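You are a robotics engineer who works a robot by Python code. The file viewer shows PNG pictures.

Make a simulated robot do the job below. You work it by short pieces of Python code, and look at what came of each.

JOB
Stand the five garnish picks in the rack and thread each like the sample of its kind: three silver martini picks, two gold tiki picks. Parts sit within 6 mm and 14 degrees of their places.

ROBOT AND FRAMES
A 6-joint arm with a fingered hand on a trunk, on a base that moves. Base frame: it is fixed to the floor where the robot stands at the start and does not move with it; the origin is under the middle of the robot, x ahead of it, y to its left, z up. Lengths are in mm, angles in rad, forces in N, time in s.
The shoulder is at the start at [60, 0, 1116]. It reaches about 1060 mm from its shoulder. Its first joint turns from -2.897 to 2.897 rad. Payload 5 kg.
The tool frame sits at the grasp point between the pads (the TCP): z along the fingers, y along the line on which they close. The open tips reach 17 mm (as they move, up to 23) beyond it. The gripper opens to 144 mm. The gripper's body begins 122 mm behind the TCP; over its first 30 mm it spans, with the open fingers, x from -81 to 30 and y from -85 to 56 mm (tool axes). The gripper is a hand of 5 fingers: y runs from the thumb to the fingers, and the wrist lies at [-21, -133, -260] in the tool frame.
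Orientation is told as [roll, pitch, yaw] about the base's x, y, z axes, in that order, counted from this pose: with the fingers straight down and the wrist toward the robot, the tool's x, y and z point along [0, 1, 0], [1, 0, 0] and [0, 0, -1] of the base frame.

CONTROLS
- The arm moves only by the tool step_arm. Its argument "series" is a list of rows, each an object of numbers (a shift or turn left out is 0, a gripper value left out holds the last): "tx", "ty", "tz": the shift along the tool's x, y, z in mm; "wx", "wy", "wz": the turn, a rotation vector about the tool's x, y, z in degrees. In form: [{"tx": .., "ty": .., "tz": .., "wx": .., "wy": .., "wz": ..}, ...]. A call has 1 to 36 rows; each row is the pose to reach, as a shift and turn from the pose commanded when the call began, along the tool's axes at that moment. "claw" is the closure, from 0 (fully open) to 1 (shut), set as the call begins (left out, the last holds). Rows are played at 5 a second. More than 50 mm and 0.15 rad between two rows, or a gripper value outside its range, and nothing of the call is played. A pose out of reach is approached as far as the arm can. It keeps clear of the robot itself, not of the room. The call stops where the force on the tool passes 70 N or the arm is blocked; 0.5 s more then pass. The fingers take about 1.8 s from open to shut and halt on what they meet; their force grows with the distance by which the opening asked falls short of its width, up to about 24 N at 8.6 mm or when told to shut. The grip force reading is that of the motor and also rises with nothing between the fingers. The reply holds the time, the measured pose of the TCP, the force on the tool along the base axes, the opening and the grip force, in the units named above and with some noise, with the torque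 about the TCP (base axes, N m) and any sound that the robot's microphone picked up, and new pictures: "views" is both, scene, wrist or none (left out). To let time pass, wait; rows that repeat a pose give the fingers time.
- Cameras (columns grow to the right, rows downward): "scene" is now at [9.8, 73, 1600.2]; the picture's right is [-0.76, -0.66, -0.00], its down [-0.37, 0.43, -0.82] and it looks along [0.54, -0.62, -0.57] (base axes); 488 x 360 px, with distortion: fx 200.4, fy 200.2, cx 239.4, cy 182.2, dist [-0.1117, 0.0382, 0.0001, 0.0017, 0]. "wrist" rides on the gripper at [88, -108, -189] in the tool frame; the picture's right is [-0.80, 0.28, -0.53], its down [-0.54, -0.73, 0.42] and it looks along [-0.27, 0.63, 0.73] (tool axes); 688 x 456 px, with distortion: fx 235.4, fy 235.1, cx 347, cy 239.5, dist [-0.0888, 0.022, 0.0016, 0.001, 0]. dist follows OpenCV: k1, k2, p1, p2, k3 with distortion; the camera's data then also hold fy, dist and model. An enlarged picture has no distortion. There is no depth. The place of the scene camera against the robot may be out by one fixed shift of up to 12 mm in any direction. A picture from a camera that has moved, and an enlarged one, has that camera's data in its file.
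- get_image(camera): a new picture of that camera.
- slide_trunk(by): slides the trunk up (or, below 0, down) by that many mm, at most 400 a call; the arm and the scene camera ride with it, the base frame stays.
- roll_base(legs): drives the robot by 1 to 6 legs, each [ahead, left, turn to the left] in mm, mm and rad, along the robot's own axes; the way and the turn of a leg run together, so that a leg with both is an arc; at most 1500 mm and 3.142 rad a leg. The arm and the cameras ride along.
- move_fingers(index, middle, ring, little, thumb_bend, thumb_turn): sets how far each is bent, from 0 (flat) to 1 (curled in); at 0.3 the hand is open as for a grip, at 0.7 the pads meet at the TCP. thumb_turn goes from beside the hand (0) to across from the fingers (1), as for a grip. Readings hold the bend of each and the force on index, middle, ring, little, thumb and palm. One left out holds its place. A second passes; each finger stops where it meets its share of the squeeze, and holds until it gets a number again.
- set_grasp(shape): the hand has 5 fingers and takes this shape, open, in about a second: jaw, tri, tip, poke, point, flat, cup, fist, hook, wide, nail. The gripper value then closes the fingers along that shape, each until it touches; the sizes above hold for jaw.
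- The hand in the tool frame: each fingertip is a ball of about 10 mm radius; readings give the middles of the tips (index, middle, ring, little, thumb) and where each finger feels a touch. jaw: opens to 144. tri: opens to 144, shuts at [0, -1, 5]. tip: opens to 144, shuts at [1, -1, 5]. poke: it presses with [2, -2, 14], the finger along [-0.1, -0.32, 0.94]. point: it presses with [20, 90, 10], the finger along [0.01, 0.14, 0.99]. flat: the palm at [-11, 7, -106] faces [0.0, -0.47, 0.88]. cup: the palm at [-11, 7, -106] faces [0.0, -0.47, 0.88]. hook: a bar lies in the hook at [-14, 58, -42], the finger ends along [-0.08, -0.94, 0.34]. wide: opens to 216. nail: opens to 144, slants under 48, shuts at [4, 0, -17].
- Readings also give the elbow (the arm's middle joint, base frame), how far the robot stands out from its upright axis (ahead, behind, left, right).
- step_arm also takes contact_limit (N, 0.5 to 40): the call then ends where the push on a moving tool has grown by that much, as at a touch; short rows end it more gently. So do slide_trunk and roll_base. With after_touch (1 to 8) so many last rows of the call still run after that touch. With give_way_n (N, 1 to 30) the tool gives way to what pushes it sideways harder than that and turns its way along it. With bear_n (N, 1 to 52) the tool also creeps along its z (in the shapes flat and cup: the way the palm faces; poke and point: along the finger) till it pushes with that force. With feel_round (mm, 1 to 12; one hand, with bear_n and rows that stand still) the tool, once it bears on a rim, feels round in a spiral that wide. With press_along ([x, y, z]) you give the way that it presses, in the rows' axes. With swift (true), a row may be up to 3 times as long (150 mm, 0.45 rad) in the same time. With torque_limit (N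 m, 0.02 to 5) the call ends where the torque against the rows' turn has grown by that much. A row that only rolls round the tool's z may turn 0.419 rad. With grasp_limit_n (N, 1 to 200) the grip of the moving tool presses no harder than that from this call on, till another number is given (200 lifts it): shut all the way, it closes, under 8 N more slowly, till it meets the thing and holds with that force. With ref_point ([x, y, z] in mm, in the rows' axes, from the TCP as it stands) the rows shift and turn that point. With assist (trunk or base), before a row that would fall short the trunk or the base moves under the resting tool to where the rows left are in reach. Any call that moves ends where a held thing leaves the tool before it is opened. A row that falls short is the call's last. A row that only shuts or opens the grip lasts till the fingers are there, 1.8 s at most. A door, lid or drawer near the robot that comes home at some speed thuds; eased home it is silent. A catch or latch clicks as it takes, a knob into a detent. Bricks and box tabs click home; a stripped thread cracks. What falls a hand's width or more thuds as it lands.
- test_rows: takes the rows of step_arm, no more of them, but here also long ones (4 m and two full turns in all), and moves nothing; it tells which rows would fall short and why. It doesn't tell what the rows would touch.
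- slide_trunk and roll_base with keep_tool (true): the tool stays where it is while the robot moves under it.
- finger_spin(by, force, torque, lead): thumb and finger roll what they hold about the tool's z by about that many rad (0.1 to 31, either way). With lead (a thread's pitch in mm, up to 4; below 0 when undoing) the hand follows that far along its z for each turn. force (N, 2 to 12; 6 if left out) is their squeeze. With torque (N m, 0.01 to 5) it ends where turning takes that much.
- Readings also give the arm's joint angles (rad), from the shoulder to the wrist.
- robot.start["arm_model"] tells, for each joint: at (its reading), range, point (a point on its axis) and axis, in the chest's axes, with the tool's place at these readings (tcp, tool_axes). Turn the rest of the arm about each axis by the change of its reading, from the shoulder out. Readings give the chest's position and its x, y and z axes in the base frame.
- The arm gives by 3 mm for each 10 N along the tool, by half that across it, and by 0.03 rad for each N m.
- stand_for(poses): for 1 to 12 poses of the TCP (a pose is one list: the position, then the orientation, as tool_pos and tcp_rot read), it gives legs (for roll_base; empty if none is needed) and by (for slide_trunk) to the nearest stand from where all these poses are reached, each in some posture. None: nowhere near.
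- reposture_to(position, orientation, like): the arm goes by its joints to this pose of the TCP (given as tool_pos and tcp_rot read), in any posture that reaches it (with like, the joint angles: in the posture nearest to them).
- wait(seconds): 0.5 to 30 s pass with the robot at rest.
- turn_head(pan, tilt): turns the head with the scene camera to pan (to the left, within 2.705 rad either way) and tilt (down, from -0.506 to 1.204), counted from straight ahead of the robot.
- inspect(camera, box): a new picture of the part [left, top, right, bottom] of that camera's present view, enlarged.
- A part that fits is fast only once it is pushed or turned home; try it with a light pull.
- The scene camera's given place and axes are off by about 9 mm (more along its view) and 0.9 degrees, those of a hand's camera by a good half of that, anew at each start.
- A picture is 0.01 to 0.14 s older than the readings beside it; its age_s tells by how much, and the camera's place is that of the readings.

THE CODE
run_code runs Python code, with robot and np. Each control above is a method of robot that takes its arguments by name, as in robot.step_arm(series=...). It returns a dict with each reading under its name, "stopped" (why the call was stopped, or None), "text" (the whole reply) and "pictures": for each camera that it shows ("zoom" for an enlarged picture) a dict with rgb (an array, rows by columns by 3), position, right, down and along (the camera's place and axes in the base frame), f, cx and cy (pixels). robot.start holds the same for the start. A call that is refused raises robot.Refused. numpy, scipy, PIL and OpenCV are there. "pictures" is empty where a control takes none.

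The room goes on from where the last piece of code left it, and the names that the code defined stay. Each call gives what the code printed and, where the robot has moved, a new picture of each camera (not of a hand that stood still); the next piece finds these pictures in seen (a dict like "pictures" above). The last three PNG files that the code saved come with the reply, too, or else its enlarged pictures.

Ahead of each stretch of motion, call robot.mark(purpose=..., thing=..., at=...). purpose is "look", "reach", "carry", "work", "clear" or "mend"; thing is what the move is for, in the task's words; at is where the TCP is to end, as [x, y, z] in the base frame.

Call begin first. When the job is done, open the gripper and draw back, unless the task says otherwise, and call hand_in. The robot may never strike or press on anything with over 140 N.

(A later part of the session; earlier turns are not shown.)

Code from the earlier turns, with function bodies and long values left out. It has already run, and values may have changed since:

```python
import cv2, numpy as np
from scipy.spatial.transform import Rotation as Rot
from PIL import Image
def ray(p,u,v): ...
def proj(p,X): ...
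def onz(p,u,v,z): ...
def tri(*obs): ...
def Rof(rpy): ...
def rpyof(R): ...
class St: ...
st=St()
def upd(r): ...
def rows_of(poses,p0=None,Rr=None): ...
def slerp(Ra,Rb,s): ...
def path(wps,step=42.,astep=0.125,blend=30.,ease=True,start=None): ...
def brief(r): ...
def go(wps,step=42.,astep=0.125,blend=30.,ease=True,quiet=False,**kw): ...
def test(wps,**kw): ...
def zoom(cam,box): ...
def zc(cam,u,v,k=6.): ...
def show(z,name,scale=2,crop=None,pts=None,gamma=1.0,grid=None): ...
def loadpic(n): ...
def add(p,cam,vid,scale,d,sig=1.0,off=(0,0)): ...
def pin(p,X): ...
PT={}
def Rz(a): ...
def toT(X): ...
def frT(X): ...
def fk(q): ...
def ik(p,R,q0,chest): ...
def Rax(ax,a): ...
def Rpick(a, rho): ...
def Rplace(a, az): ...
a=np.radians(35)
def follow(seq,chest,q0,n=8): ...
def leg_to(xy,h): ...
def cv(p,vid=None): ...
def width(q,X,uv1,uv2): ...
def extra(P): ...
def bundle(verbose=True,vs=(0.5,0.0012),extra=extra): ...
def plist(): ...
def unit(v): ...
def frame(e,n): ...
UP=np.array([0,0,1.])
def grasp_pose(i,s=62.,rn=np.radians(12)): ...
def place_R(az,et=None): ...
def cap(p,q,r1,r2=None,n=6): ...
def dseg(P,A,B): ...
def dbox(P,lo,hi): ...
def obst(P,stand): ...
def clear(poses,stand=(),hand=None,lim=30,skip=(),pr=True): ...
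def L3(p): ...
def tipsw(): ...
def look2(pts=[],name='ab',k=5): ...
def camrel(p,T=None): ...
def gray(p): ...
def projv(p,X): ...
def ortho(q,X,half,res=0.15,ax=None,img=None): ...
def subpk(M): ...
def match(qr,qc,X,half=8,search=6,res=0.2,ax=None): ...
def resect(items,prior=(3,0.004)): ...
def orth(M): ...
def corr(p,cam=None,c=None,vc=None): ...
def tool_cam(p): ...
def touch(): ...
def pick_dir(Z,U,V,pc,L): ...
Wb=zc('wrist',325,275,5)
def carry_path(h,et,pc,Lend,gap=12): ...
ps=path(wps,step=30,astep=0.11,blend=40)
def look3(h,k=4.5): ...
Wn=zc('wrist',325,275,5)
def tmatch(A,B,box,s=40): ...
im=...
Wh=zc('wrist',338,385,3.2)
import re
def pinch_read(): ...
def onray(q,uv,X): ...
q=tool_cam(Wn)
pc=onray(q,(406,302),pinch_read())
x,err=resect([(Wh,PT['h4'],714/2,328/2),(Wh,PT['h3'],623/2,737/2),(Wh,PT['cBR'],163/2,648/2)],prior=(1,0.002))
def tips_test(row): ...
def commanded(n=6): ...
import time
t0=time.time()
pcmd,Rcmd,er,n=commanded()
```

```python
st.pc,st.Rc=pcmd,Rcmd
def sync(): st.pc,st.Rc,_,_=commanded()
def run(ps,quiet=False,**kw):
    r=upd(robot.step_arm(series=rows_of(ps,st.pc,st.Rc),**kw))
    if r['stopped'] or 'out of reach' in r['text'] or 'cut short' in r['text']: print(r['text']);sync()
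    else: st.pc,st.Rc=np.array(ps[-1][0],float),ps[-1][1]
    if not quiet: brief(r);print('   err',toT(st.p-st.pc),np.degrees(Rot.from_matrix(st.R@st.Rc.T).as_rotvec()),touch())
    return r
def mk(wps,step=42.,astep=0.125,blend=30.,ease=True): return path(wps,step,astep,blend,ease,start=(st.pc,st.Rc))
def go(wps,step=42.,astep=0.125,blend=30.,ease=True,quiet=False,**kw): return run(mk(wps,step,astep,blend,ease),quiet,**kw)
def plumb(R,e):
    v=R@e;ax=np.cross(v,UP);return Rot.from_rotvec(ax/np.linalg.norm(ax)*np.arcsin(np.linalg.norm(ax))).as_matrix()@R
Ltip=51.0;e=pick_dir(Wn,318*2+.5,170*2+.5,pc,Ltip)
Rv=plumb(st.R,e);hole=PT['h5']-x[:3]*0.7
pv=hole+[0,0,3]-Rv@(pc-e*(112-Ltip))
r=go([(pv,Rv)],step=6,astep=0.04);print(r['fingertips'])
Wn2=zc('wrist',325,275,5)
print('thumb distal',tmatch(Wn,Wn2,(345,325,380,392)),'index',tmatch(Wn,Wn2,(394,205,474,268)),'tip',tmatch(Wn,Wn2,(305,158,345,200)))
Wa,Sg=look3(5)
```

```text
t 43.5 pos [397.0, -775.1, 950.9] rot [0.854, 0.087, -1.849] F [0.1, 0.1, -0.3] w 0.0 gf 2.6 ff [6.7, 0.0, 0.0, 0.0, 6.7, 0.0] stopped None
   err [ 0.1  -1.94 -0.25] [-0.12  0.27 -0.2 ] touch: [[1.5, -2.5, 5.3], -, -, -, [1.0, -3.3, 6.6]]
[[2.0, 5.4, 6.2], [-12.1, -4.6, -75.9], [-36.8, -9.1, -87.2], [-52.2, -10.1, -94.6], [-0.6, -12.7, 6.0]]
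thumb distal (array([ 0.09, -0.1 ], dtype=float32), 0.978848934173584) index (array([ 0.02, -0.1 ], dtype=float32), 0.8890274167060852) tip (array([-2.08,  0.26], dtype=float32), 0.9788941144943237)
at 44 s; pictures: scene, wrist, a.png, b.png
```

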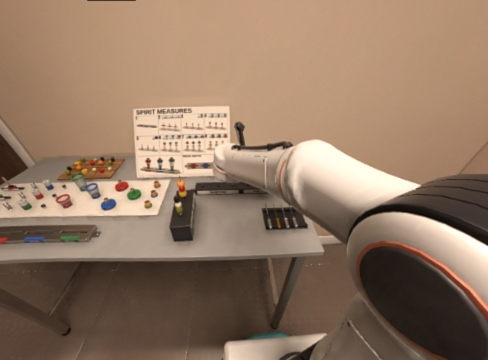

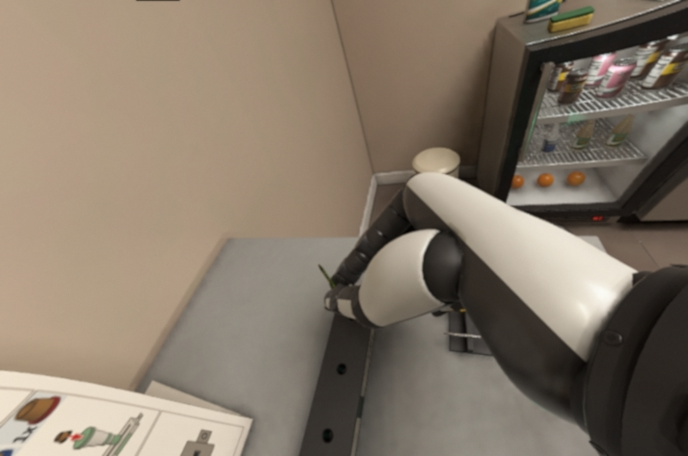

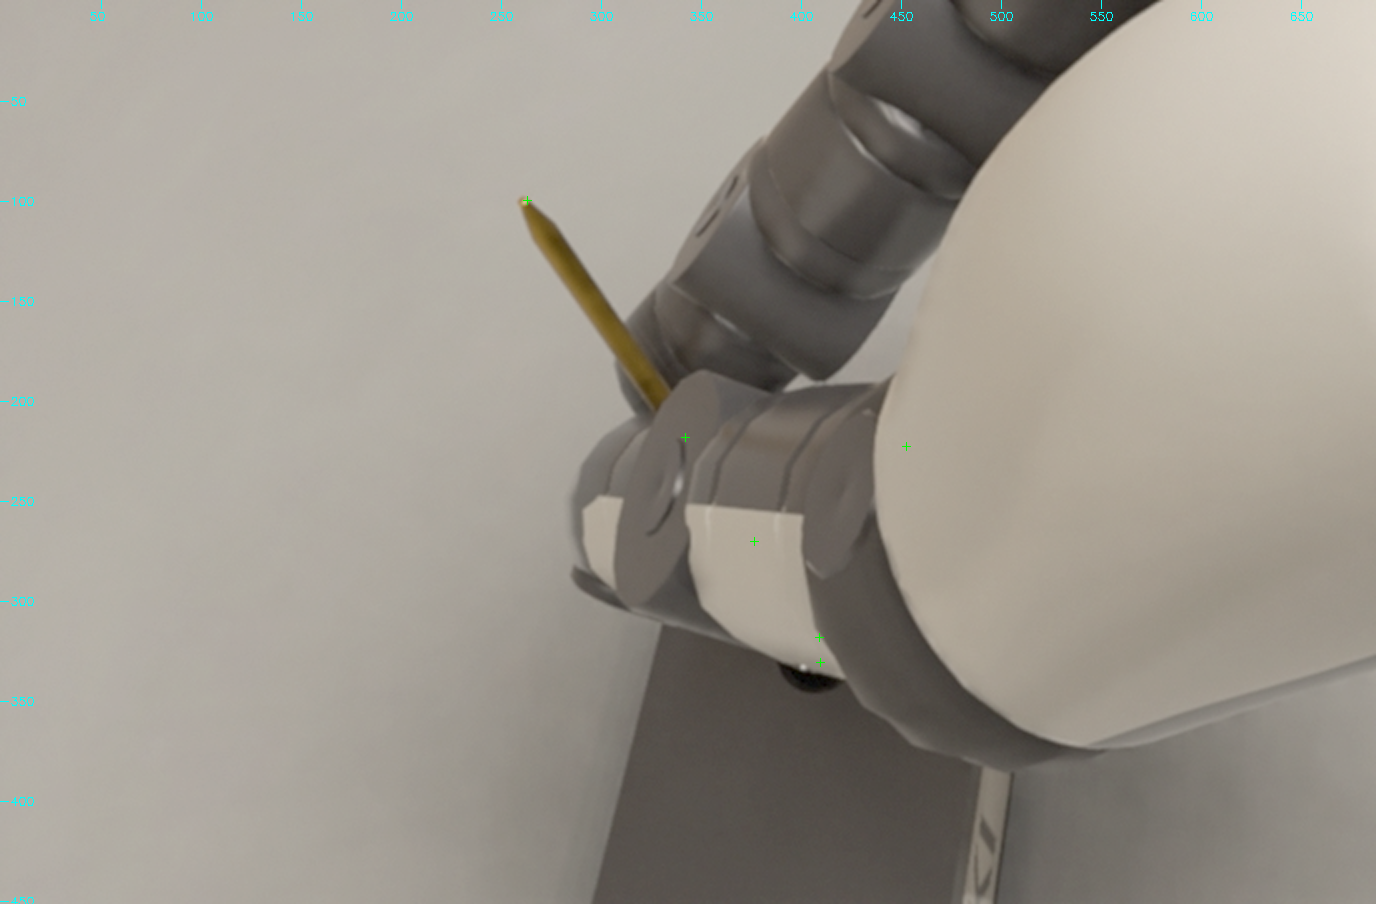

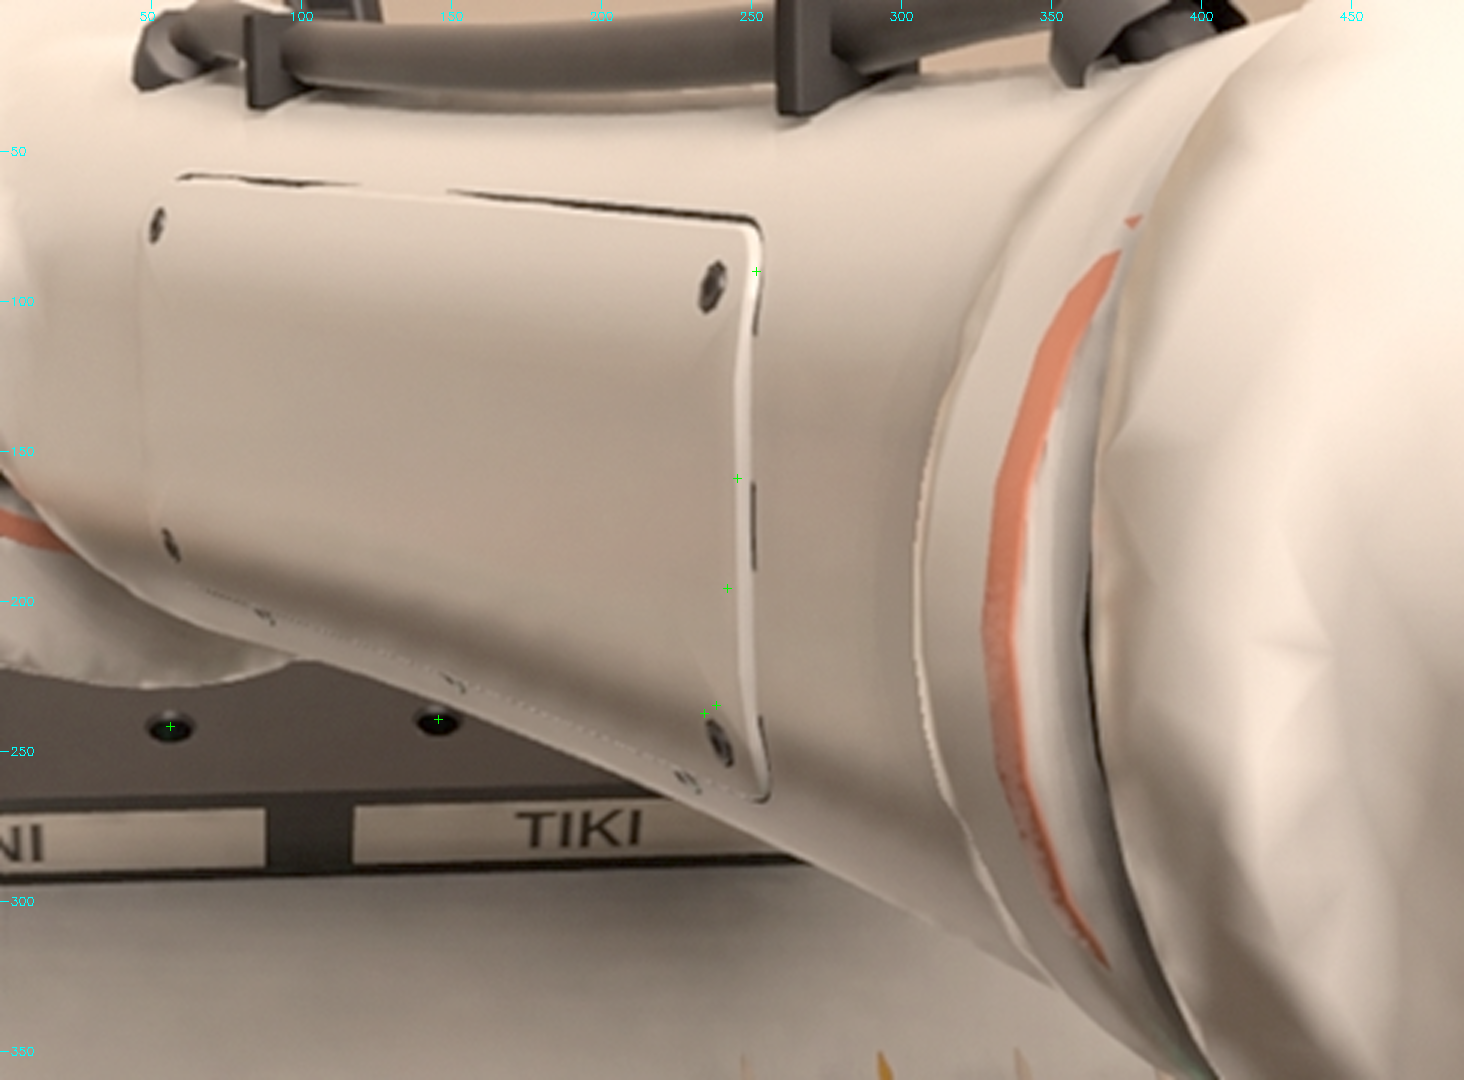

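```python
e=pick_dir(Wn2,316*2+.5,170.3*2+.5,pc,Ltip)
def endoff(): return toT(st.p+st.R@(pc-e*(112-Ltip))-hole)
print(endoff())
r=run([(st.pc+[0,0,-1],st.Rc),(st.pc+[0,0,-2],st.Rc)]);print(endoff(),r['joint angles'])
```

```text
[-0.6  -2.24  2.72]
t 44.1 pos [396.2, -772.8, 949.2] rot [0.854, 0.085, -1.849] F [0.6, 0.2, -0.6] w 0.0 gf 3.1 ff [6.8, 0.0, 0.1, 0.1, 6.6, 0.1] stopped None
   err [-1.15  0.15  0.05] [-0.23  0.3  -0.2 ] touch: [[1.2, -1.8, 6.4], -, -, -, [1.3, -3.8, 6.1]]
[-1.86 -0.28  1.01] [-0.363, -0.028, 0.0, 2.042, -1.428, 1.192, 2.592]
at 44 s; pictures: scene, wrist
```

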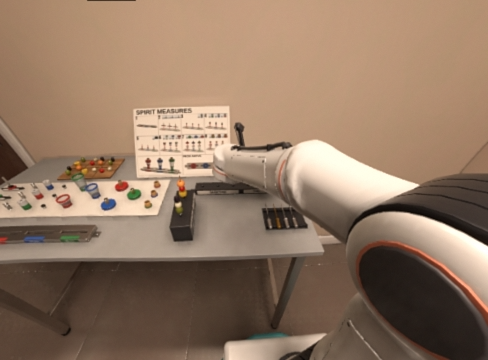

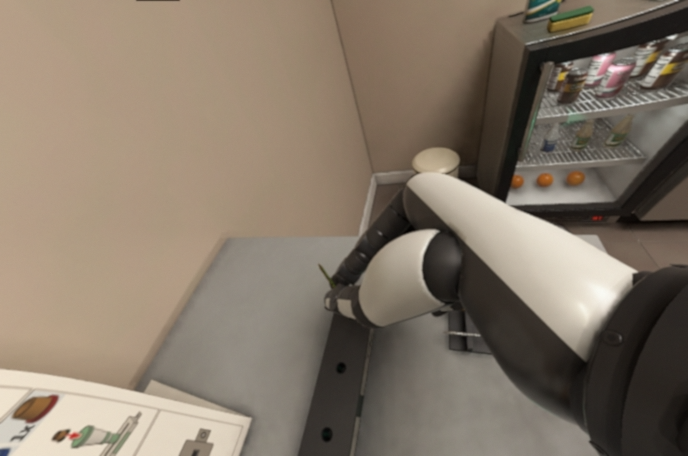

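```python
p1=st.pc+frT([1.4,0.2,0])
r=run([(p1+[0,0,-d],st.Rc) for d in (0.5,2,4,7,10)],contact_limit=2.5);print(endoff(),r['fingertips'])
Wn3=zc('wrist',325,275,5)
print('thumb distal',tmatch(Wn,Wn3,(345,325,380,392)),'index',tmatch(Wn,Wn3,(394,205,474,268)),'tip',tmatch(Wn,Wn3,(305,158,345,200)))
Wa,Sg=look3(5)
```

```text
t 45.6 pos [397.2, -773.2, 938.8] rot [0.854, 0.085, -1.849] F [0.3, -0.5, -0.1] w 0.0 gf 3.0 ff [6.7, 0.0, 0.1, 0.0, 6.8, 0.0] stopped None
   err [-1.49 -0.24 -0.35] [-0.23  0.3  -0.2 ] touch: [[1.0, -2.1, 5.6], -, -, -, [0.7, -4.4, 5.8]]
[-0.8  -0.47 -9.39] [[2.0, 5.4, 6.2], [-12.1, -4.6, -75.9], [-36.8, -9.1, -87.2], [-52.2, -10.1, -94.6], [-0.6, -12.7, 6.0]]
thumb distal (array([ 0.05, -0.07], dtype=float32), 0.9807072281837463) index (array([ 0.  , -0.09], dtype=float32), 0.8906528353691101) tip (array([-4.65, -2.5 ], dtype=float32), 0.9657270908355713)
at 46 s; pictures: scene, wrist, a.png, b.png
```

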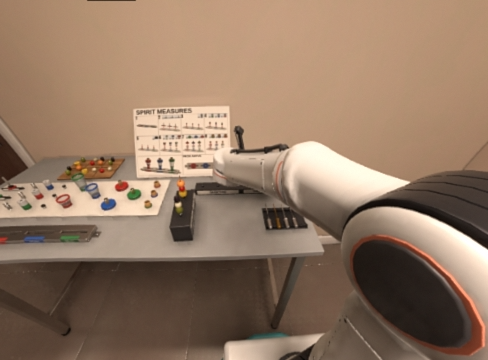

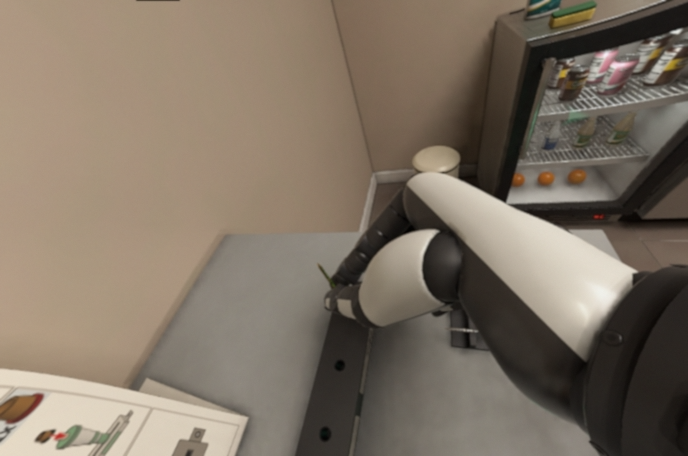

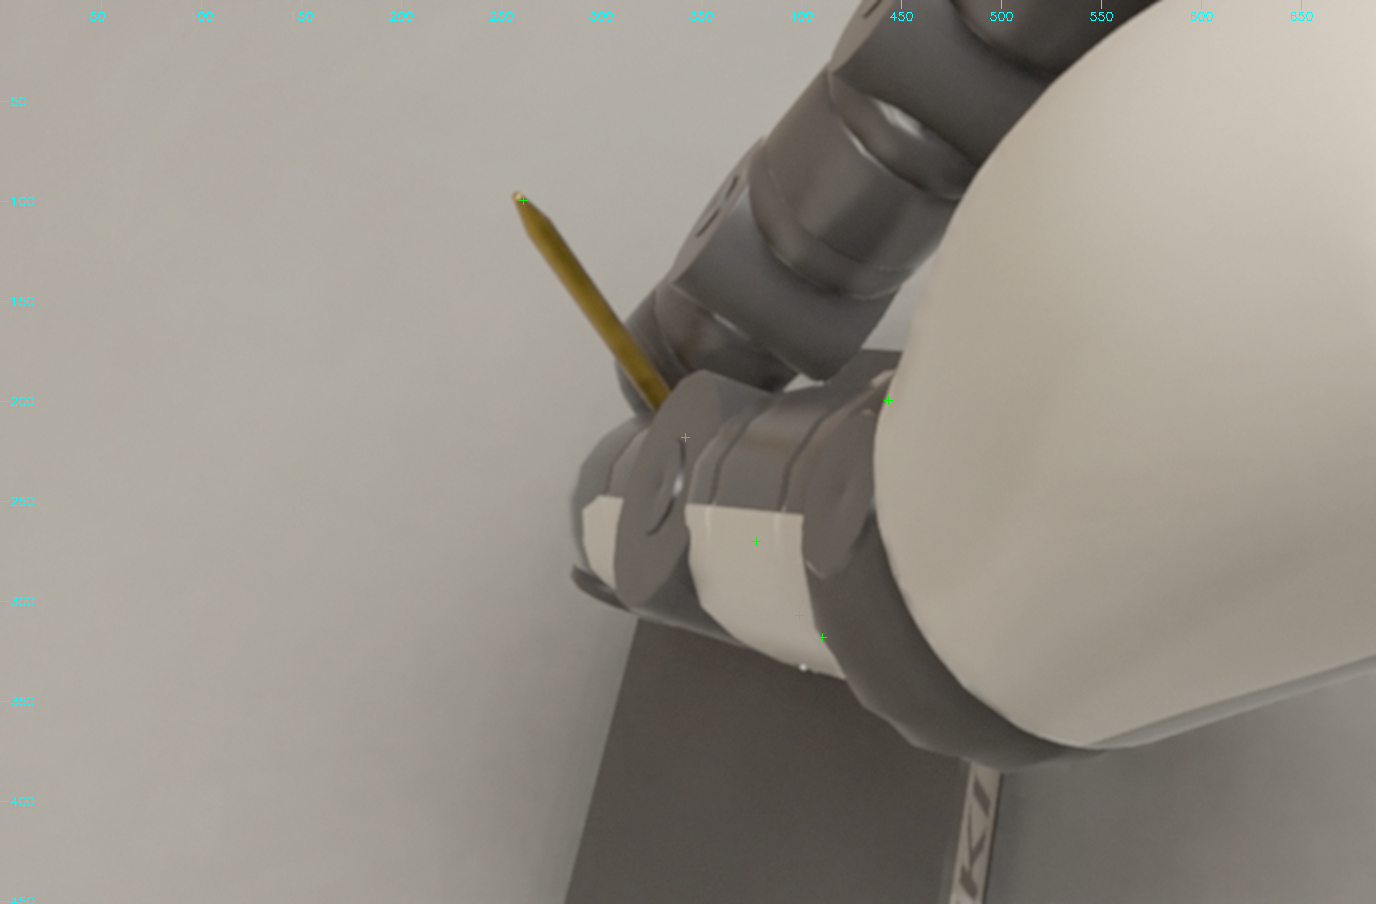

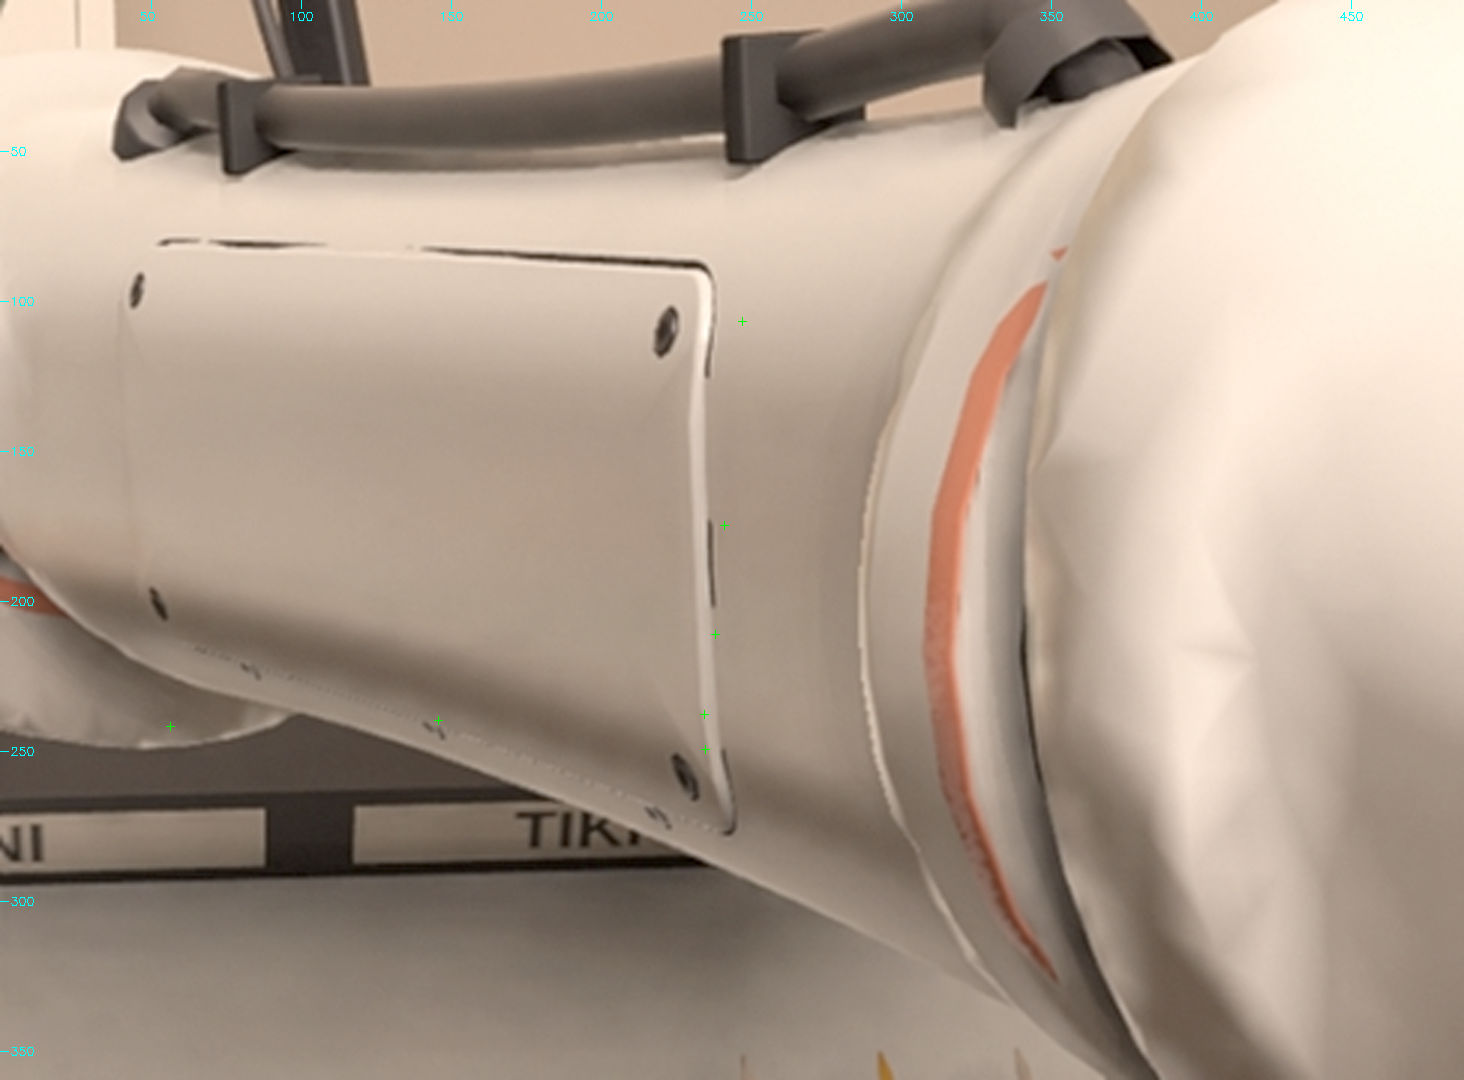

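```python
r=run([(st.pc+frT([0.6,0.3,-d]),st.Rc) for d in (4,8,10,11.5,13,14.5)],contact_limit=2.5);print(endoff(),r['fingertips'])
Wn3=zc('wrist',325,275,5)
print('thumb distal',tmatch(Wn,Wn3,(345,325,380,392)),'index',tmatch(Wn,Wn3,(394,205,474,268)),'tip',tmatch(Wn,Wn3,(305,158,345,200)))
show(Wn3,'a',2,grid=50,gamma=0.6)
```

```text
t: 47.0
tool_pos: [398.3, -772.5, 931.0]
tcp_rot: [0.854, 0.087, -1.849]
wrist_force: [-1.4, 0.2, -1.1]
ft_torque: [-0.02, 0.03, 0.03]
grip_width: 0.0
grip_force: 3.2
shape: tip
bend: [0.68, 0.97, 0.99, 1.0, 0.7, 1.0]
finger forces: [6.6, 0.0, 0.0, 0.1, 6.9, 0.0]
fingertips: [[2.0, 5.4, 6.2], [-12.1, -4.6, -75.9], [-36.8, -9.1, -87.2], [-52.2, -10.1, -94.6], [-0.6, -12.7, 6.0]]
touch: [[1.2, -1.8, 6.9], -, -, -, [-0.2, -4.4, 6.5]]
joint angles: [-0.363, 0.0, 0.0, 2.059, -1.445, 1.169, 2.646]
elbow: [-147.7, -660.4, 1254.1]
joints allow a turn about the tool's z of: [2.269, -1.222]
trunk travel left (down, up): [-311.0, 279.0]
robot x, y, heading: [-241.6, -656.7, -0.198]
stands out: [676.0, 319.0, 319.0, 319.0]
chest position: [-244.0, -653.4, 901.1]
chest axes: [[0.9794, -0.2018, -0.0006], [0.2018, 0.9794, -0.0007], [0.0007, 0.0005, 1.0]]
head pan, tilt: [-0.052, 0.648]
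stopped in row 4: the force on the tool changed by as much as was asked; the commanded pose now lies on the row's line, as far along as the tool got
t 47.0 pos [398.3, -772.5, 931.0] rot [0.854, 0.087, -1.849] F [-1.4, 0.2, -1.1] w 0.0 gf 3.2 ff [6.6, 0.0, 0.0, 0.1, 6.9, 0.0] stopped stopped in row 4: the force on the tool changed by as much as was asked; the commanded pose now lies on the row's line, as far along as the tool got
   err [-1.17  0.55  0.22] [-0.12  0.21 -0.18] touch: [[1.2, -1.8, 6.9], -, -, -, [-0.2, -4.4, 6.5]]
[  0.14   0.57 -17.18] [[2.0, 5.4, 6.2], [-12.1, -4.6, -75.9], [-36.8, -9.1, -87.2], [-52.2, -10.1, -94.6], [-0.6, -12.7, 6.0]]
thumb distal (array([1.18, 0.62], dtype=float32), 0.9672583937644958) index (array([0.08, 0.25], dtype=float32), 0.8939228653907776) tip (array([-5.28, -1.82], dtype=float32), 0.9627207517623901)
at 47 s; pictures: scene, wrist, a.png
```

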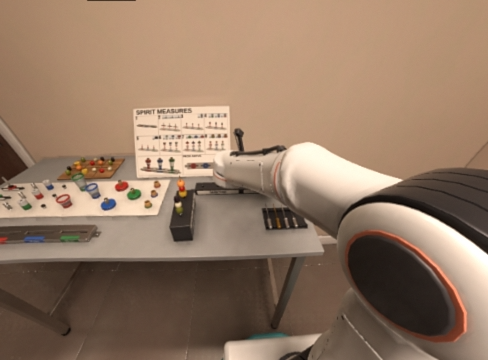

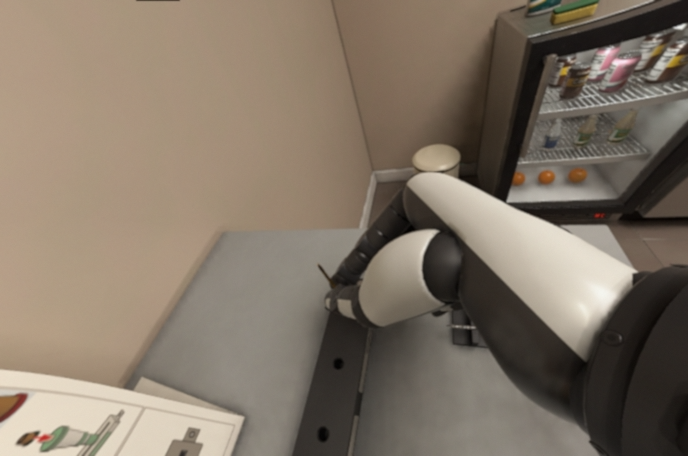

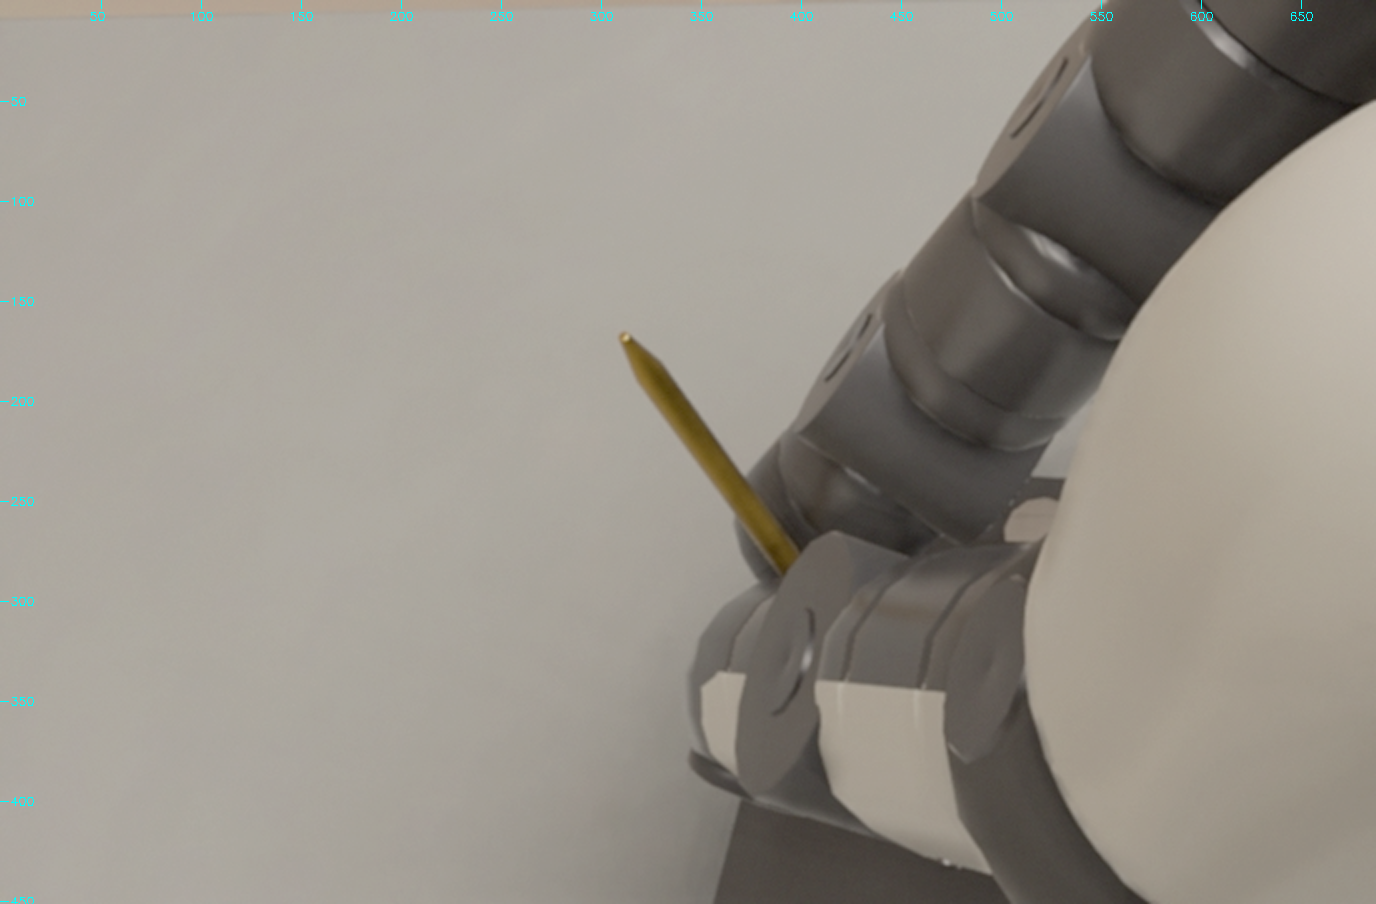

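```python
r=run([(st.pc+frT([-0.4,0,-d]),st.Rc) for d in (1.5,3,4.5,6)],contact_limit=3.5);print(endoff(),r['fingertips'])
Wn3=zc('wrist',325,275,5)
print('thumb distal',tmatch(Wn,Wn3,(345,325,380,392)),'index',tmatch(Wn,Wn3,(394,205,474,268)),'tip',tmatch(Wn,Wn3,(305,158,345,200)))
```

```text
t: 48.3
tool_pos: [399.1, -773.7, 930.4]
tcp_rot: [0.854, 0.087, -1.849]
wrist_force: [-1.4, -0.2, 0.7]
ft_torque: [-0.03, 0.01, -0.01]
grip_width: 0.0
grip_force: 3.2
shape: tip
bend: [0.68, 0.97, 0.99, 1.0, 0.7, 1.0]
finger forces: [6.9, 0.1, 0.0, 0.0, 7.1, 0.1]
fingertips: [[1.7, 4.8, 6.1], [-12.1, -4.6, -75.9], [-36.8, -9.1, -87.2], [-52.2, -10.1, -94.6], [-0.6, -12.7, 6.0]]
touch: [[1.1, -1.8, 6.0], -, -, -, [0.8, -4.3, 5.9]]
joint angles: [-0.363, 0.0, 0.0, 2.063, -1.447, 1.166, 2.651]
elbow: [-147.7, -660.4, 1254.1]
joints allow a turn about the tool's z of: [2.269, -1.222]
trunk travel left (down, up): [-311.0, 279.0]
robot x, y, heading: [-241.6, -656.7, -0.198]
stands out: [676.0, 319.0, 319.0, 319.0]
chest position: [-244.0, -653.4, 901.1]
chest axes: [[0.9794, -0.2018, -0.0005], [0.2018, 0.9794, -0.0006], [0.0007, 0.0005, 1.0]]
head pan, tilt: [-0.052, 0.648]
stopped in row 4: the force on the tool changed by as much as was asked; the commanded pose now lies on the row's line, as far along as the tool got
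t 48.3 pos [399.1, -773.7, 930.4] rot [0.854, 0.087, -1.849] F [-1.4, -0.2, 0.7] w 0.0 gf 3.2 ff [6.9, 0.1, 0.0, 0.0, 7.1, 0.1] stopped stopped in row 4: the force on the tool changed by as much as was asked; the commanded pose now lies on the row's line, as far along as the tool got
   err [ 0.21 -0.74  1.2 ] [-0.12  0.24 -0.22] touch: [[1.1, -1.8, 6.0], -, -, -, [0.8, -4.3, 5.9]]
[  1.17  -0.44 -17.78] [[1.7, 4.8, 6.1], [-12.1, -4.6, -75.9], [-36.8, -9.1, -87.2], [-52.2, -10.1, -94.6], [-0.6, -12.7, 6.0]]
thumb distal (array([-0.29,  0.37], dtype=float32), 0.9608898758888245) index (array([-0.06,  0.18], dtype=float32), 0.8853380680084229) tip (array([-7.3 , -4.72], dtype=float32), 0.9463862776756287)
at 48 s; pictures: scene, wrist, 128_zoom.png
```

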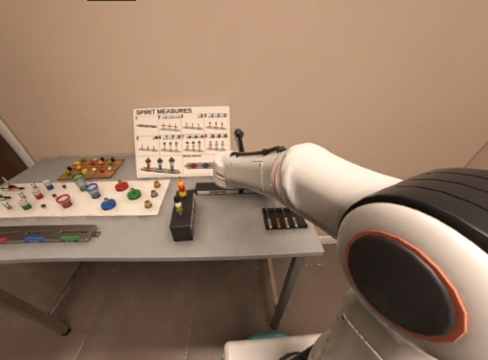

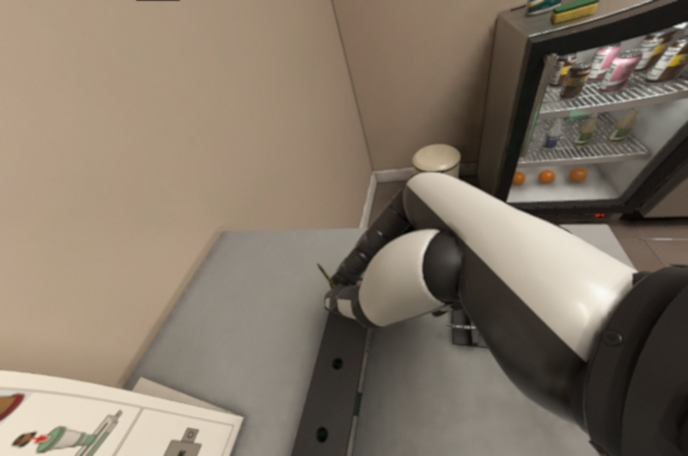

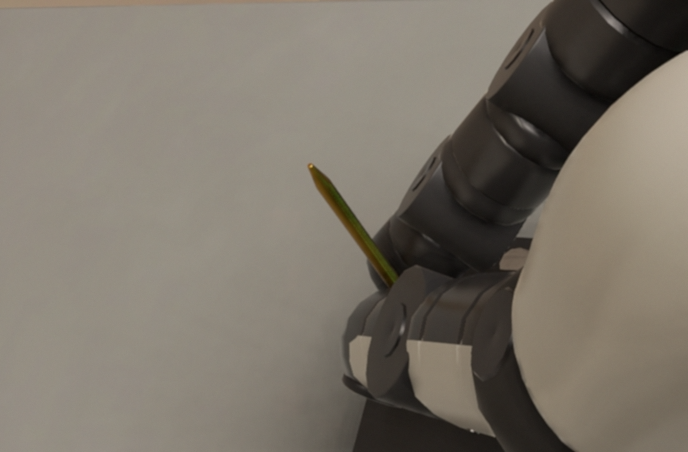

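```python
PINCH=np.array([0.5,-0.5,5.6]);NT=unit([1.8,22,1.5]);ET=np.array([np.cos(a),0,-np.sin(a)]);ET=unit(ET-NT*(ET@NT))
def release_path(i,pcy,hov=16,rn=np.radians(6)):
    pg,Rg=grasp_pose(i,rn=rn);pg=pg+[0,0,0.4]
    p0=st.pc+st.Rc@[0,pcy*0.8,0];back=-st.Rc[:,2].copy();back[2]=0;back=unit(back)
    p1=p0+back*32+[0,0,14]
    pm=0.45*p1+0.55*pg;pm[2]=975
    pre=[(p0,st.Rc),(p0,st.Rc)]
    ps=path([(p1,st.Rc),(pm,slerp(st.Rc,Rg,0.55)),(pg+[0,0,hov+22],Rg),(pg+[0,0,hov],Rg)],step=36,astep=0.125,blend=22,start=(p0,st.Rc))
    return pre+ps,pg,Rg
ps,pg,Rg=release_path(4,pc[1]);clear(ps[4:],[5],lim=40);print(len(ps),robot.test_rows(series=rows_of(ps,st.pc,st.Rc))['text'])
print([toT(p).round() for p,R in ps])
```

```text
clear {'pick5': (35, 'thumb'), 'table': (23, 'index')}
17 every row is in reach
fingertips at the last pose, as now bent (base frame): [[237.0, -819.0, 892.0], [274.0, -818.0, 967.0], [263.0, -811.0, 989.0], [255.0, -808.0, 1005.0], [239.0, -801.0, 893.0]]
[array([ 548., -673.,  929.]), array([ 548., -673.,  929.]), array([ 533., -673.,  936.]), array([ 511., -678.,  946.]), array([ 500., -684.,  952.]), array([ 491., -690.,  956.]), array([ 482., -696.,  961.]), array([ 472., -702.,  965.]), array([ 463., -708.,  969.]), array([ 454., -714.,  969.]), array([ 445., -719.,  966.]), array([ 436., -725.,  957.]), array([ 427., -731.,  948.]), array([ 418., -737.,  938.]), array([ 409., -743.,  928.]), array([ 401., -749.,  908.]), array([ 401., -749.,  898.])]
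at 48 s; pictures: scene, wrist
```

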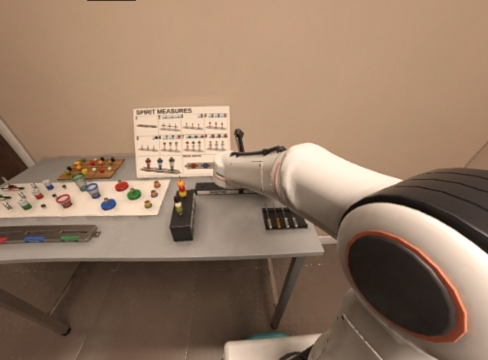

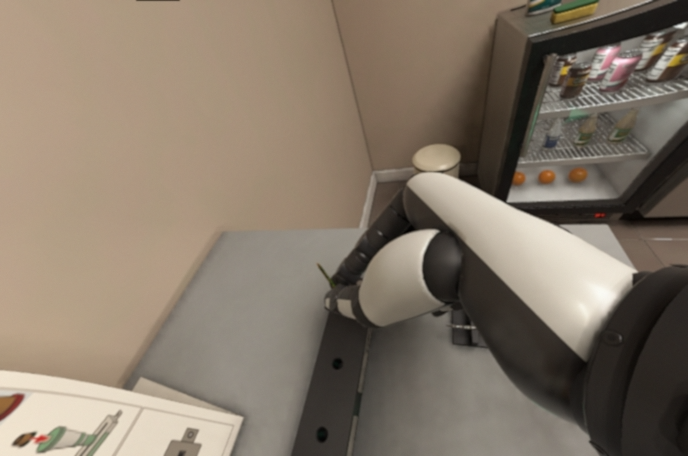

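```python
def release(thing,pcy):
    p0=st.pc+st.Rc@[0,pcy*0.8,0];back=-st.Rc[:,2].copy();back[2]=0;back=unit(back);p1=p0+back*30+[0,0,12]
    robot.mark(purpose='clear',thing=thing,at=L3(p1))
    return run([(st.pc,st.Rc),(p0,st.Rc),(p0+(p1-p0)*0.35,st.Rc),(p1,st.Rc)],claw=0.955)
def reach_path(i,hov=16,rn=np.radians(6)):
    pg,Rg=grasp_pose(i,rn=rn);pg=pg+[0,0,0.4]
    pm=0.45*st.pc+0.55*pg;pm[2]=972
    return mk([(pm,slerp(st.Rc,Rg,0.55)),(pg+[0,0,hov+22],Rg),(pg+[0,0,hov],Rg)],step=36,astep=0.125,blend=22),pg,Rg
r=release('gold tiki pick',pc[1])
Wr=zc('wrist',320,290,4);show(Wr,'c',2,grid=50,gamma=0.6,pts=[pin(cv(Wr),PT['h5']+[0,0,d]) for d in (0,14,94)])
ps,pg,Rg=reach_path(4)
robot.mark(purpose='reach',thing='silver martini pick',at=L3(pg))
r=run(ps);print(r['fingertips'])
Wa,Sg=look2([PT[n] for n in('tip4','c4','tip3','c3','end4')])
```

```text
t 50.5 pos [370.6, -765.2, 941.0] rot [0.854, 0.085, -1.849] F [-0.3, 0.0, 0.6] w 4.3 gf 0.0 ff [0.0, 0.0, 0.0, 0.0, 0.0, 0.0] stopped None
   err [ 0.38 -0.8  -0.46] [-0.23  0.27 -0.22] None
t 53.8 pos [239.8, -812.5, 898.7] rot [-0.622, 0.005, -1.823] F [0.2, 0.2, -0.7] w 4.3 gf 0.0 ff [0.1, 0.0, 0.0, 0.0, 0.0, 0.1] stopped None
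   err [-0.43  1.91  0.75] [ 0.18  0.02 -0.08] None
[[1.4, 13.2, 5.8], [-12.1, -4.9, -67.1], [-34.7, -10.0, -77.6], [-50.1, -11.3, -88.5], [0.6, -15.6, 4.4]]
at 54 s; pictures: scene, wrist, c.png, a.png, b.png
```

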